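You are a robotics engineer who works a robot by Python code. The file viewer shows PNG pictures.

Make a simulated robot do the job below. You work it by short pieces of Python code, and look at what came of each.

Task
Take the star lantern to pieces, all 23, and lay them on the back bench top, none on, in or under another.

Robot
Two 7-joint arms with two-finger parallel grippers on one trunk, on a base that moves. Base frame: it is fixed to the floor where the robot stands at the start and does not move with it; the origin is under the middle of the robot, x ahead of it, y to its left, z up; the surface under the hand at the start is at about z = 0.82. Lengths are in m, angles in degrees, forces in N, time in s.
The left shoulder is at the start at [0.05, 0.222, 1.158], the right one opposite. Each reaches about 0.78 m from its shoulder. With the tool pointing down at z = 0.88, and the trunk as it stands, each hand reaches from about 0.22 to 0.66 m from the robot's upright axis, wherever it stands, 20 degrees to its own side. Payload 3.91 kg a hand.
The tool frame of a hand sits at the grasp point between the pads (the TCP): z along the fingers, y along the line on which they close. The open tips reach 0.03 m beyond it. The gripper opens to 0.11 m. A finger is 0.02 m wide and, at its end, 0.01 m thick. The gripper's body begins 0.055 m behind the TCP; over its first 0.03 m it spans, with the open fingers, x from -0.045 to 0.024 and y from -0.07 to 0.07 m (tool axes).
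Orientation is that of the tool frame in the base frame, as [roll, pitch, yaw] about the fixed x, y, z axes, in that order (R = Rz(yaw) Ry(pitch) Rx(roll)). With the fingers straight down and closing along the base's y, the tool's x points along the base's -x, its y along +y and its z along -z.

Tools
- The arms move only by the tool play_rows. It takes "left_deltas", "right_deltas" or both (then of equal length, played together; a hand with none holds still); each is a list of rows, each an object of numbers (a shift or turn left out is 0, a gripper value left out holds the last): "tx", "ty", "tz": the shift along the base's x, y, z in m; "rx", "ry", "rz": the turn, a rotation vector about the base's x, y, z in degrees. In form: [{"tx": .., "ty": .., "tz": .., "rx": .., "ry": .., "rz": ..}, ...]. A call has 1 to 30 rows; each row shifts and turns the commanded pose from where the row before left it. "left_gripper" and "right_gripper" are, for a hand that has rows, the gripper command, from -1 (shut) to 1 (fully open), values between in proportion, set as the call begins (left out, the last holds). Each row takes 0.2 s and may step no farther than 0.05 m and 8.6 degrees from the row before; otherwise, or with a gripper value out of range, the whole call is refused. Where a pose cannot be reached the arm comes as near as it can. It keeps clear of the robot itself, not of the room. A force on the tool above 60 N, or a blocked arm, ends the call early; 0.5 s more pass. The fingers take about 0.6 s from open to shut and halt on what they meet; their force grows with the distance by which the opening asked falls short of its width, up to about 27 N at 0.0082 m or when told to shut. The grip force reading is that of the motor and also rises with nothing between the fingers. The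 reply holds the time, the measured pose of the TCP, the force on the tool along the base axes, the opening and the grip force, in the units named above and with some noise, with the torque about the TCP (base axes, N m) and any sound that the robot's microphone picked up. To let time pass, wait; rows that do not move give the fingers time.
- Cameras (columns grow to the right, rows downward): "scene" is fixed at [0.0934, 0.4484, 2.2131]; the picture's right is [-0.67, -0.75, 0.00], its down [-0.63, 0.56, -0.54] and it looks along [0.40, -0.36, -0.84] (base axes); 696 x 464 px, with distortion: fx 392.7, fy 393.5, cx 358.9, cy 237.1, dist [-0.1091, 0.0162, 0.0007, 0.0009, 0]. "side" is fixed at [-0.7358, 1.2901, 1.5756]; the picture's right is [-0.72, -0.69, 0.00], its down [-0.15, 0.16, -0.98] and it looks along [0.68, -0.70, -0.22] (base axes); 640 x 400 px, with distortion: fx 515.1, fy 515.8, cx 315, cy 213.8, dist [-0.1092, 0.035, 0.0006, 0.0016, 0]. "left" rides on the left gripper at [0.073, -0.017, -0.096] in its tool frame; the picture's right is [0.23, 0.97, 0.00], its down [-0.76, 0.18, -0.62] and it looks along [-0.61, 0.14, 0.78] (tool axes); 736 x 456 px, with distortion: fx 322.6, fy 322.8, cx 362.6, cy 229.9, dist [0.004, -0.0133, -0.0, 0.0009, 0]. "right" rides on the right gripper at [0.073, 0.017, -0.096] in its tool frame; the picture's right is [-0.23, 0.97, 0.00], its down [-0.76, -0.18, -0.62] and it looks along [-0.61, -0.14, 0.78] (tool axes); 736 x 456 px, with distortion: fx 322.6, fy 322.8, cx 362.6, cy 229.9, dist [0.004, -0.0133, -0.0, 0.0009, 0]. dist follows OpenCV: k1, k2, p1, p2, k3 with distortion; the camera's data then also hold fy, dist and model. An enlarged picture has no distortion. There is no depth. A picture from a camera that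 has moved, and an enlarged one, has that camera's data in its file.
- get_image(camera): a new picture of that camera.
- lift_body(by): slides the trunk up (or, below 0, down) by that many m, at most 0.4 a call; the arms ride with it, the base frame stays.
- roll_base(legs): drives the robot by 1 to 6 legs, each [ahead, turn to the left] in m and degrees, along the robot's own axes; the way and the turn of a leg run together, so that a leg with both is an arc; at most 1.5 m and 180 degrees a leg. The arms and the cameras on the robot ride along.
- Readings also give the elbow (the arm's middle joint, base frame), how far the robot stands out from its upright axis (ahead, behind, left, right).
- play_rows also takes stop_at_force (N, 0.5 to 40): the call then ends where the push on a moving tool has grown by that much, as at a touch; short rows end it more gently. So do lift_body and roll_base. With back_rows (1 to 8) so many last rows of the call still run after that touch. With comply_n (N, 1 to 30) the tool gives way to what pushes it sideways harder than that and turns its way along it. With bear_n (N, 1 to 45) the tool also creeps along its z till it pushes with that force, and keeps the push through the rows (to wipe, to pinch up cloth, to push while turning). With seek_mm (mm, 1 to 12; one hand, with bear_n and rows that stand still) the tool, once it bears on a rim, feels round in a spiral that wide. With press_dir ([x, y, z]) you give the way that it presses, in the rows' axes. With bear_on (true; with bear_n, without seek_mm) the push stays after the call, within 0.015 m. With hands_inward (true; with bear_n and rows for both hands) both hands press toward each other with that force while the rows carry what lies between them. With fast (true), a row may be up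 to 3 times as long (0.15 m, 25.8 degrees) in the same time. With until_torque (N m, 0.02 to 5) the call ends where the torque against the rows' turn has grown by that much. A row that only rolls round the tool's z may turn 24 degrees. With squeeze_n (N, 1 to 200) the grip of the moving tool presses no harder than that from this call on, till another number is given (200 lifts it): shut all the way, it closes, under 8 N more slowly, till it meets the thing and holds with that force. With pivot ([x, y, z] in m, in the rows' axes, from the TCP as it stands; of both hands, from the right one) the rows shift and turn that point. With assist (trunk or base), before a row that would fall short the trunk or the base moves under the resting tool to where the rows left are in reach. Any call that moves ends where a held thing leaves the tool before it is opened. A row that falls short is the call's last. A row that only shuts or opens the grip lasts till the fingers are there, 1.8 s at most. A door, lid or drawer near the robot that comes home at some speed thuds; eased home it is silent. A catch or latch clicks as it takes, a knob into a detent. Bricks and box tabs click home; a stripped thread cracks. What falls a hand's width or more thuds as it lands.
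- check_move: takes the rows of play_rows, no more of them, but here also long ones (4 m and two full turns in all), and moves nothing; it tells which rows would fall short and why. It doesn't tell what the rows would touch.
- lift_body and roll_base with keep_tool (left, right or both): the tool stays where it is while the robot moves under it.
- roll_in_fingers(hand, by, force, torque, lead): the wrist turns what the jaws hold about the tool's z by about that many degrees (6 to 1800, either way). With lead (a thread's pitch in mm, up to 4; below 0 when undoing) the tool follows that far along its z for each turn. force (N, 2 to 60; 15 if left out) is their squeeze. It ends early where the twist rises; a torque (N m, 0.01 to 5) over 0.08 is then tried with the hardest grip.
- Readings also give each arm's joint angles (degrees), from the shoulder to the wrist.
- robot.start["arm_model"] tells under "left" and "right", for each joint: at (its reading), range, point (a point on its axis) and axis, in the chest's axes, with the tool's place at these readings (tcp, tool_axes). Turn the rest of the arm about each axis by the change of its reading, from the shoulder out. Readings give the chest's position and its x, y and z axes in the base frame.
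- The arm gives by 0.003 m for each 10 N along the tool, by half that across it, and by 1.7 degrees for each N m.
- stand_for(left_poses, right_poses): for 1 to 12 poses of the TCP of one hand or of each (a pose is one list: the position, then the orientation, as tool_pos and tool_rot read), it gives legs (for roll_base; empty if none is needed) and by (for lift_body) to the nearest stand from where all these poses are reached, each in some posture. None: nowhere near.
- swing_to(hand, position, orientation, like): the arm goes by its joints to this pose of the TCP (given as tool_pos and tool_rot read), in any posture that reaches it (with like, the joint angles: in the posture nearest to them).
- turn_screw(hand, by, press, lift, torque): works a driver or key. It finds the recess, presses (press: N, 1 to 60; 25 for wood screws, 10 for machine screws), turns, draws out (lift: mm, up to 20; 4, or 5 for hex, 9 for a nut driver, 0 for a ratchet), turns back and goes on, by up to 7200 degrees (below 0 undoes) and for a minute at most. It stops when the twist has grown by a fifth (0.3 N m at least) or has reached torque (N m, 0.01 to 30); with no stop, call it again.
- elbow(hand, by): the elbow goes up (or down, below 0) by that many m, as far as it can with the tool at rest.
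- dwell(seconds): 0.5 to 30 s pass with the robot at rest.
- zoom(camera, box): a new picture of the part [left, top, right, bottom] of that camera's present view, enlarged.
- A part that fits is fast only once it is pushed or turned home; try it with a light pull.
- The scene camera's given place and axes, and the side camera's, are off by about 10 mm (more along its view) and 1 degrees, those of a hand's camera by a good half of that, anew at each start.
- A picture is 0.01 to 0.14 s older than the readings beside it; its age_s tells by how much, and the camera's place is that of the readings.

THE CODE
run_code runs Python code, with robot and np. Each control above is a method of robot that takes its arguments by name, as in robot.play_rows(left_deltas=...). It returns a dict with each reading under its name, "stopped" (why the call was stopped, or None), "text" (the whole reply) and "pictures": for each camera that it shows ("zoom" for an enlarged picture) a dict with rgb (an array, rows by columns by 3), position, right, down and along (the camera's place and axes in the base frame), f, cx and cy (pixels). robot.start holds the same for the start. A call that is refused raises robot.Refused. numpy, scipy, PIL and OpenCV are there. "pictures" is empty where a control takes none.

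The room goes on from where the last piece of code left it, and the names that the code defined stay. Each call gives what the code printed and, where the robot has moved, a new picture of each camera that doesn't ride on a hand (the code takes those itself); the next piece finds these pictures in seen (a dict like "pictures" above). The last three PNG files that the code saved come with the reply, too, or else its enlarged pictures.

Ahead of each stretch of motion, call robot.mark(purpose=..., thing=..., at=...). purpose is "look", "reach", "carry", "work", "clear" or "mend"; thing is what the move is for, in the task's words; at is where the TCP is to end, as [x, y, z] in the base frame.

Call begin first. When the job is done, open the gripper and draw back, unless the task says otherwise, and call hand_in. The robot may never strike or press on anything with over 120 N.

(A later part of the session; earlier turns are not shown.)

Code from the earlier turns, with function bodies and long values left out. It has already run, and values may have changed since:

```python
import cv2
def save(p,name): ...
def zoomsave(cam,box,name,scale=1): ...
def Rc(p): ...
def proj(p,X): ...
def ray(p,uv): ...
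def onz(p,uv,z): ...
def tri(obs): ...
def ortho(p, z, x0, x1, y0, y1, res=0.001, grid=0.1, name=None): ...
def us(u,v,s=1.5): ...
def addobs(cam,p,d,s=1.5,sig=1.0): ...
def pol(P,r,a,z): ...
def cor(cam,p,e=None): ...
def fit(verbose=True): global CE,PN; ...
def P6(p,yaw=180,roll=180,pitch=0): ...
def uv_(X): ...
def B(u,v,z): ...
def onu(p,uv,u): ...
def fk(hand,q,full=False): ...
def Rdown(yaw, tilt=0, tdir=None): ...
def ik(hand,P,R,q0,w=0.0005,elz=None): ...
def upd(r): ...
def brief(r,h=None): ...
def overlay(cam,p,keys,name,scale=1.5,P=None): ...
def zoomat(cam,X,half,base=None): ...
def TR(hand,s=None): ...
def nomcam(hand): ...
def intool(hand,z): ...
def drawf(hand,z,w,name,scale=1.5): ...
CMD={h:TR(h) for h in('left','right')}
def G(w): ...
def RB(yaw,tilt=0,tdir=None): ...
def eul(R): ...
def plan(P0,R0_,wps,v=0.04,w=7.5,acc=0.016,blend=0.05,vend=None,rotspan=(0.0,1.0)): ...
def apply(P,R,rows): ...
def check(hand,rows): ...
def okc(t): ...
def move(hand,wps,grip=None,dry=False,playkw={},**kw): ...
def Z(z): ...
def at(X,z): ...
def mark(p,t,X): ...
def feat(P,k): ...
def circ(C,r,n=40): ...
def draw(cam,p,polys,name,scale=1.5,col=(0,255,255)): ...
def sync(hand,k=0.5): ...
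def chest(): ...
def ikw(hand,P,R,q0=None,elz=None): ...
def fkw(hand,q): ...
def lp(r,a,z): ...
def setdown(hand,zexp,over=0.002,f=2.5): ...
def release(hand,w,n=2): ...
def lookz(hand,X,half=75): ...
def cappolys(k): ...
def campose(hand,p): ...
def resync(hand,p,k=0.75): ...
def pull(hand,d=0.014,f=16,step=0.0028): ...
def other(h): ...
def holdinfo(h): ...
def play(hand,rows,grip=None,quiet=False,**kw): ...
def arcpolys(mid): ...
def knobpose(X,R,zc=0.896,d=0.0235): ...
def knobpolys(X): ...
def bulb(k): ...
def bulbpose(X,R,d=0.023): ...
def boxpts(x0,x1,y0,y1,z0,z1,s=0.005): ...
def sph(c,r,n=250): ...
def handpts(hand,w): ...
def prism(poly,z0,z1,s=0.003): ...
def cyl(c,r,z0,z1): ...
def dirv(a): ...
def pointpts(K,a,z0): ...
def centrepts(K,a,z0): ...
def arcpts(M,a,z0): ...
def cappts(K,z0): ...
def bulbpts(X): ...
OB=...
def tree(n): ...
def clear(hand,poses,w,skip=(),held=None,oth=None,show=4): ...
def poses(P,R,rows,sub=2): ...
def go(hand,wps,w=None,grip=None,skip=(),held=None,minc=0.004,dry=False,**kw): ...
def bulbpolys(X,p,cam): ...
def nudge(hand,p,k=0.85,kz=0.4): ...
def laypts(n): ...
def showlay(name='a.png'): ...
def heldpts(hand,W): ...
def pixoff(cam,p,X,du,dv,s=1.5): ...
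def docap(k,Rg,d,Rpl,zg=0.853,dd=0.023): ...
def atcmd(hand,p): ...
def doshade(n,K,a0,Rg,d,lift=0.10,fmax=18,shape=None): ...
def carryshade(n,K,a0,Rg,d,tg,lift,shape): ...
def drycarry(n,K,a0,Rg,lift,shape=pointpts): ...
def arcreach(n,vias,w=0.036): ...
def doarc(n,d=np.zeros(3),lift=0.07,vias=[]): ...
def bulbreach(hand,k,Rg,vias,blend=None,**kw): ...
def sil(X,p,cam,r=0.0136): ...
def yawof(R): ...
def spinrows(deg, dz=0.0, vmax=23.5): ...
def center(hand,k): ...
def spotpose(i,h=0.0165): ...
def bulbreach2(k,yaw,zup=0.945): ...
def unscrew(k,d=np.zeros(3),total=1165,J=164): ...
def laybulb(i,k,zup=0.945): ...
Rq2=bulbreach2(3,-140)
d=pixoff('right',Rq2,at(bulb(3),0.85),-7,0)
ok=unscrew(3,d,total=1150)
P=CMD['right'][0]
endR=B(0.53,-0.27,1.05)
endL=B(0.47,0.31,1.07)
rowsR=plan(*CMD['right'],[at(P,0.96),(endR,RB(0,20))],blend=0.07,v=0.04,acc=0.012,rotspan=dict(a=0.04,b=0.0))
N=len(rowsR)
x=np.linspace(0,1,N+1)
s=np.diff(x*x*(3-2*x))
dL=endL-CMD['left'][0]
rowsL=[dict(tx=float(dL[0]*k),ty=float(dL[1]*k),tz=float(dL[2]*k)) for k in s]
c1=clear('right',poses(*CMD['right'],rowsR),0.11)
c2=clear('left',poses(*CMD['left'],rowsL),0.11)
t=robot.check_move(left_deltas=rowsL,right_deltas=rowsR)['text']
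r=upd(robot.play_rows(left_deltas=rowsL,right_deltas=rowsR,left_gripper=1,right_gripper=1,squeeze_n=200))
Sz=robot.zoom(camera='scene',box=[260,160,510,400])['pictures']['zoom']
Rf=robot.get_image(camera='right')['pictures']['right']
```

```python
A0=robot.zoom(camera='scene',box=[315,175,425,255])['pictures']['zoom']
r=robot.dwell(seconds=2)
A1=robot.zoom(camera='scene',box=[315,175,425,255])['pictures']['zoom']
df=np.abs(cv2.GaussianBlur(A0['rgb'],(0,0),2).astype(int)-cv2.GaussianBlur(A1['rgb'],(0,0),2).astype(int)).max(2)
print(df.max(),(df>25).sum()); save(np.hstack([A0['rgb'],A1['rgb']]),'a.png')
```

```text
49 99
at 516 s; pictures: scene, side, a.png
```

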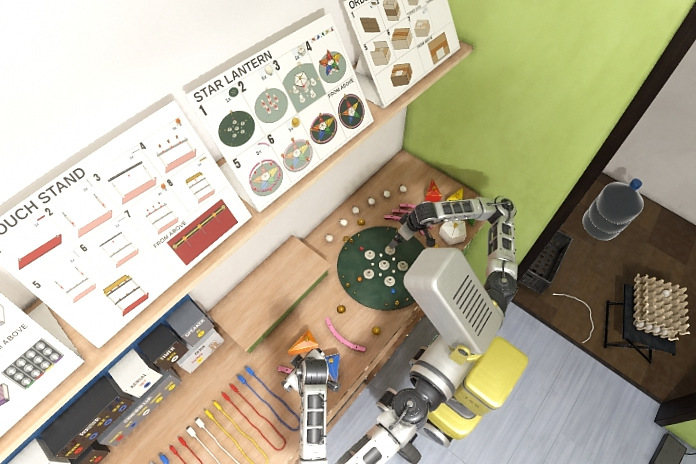

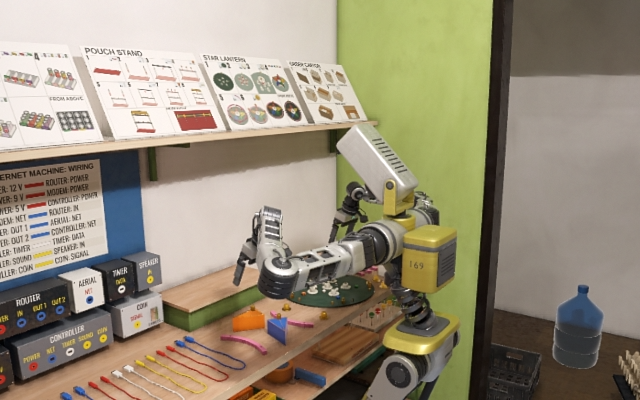

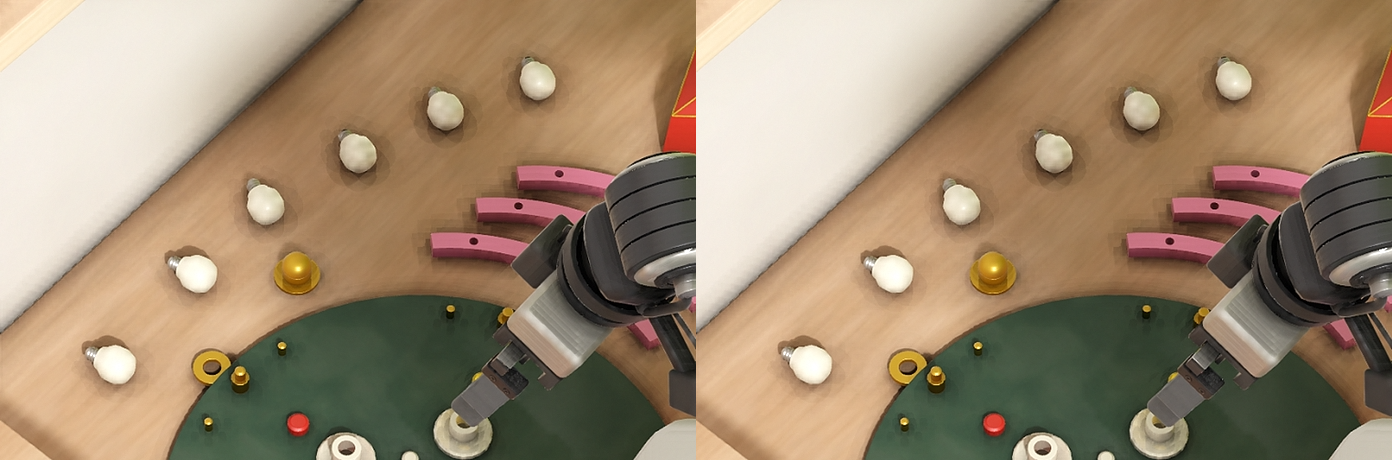

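```python
ys,xs=np.nonzero(df>25); print(xs.min(),xs.max(),ys.min(),ys.max())
for c in [(115,363),(197,273),(265,203),(357,152),(445,110),(537,80)]: print(c,df[c[1]-35:c[1]+35,c[0]-35:c[0]+35].max())
```

```text
649 687 248 272
(115, 363) 1
(197, 273) 1
(265, 203) 2
(357, 152) 4
(445, 110) 2
(537, 80) 3
at 516 s; pictures: none, as the robot has not moved
```

Request:
hand_in()

```text
Handed in.
```

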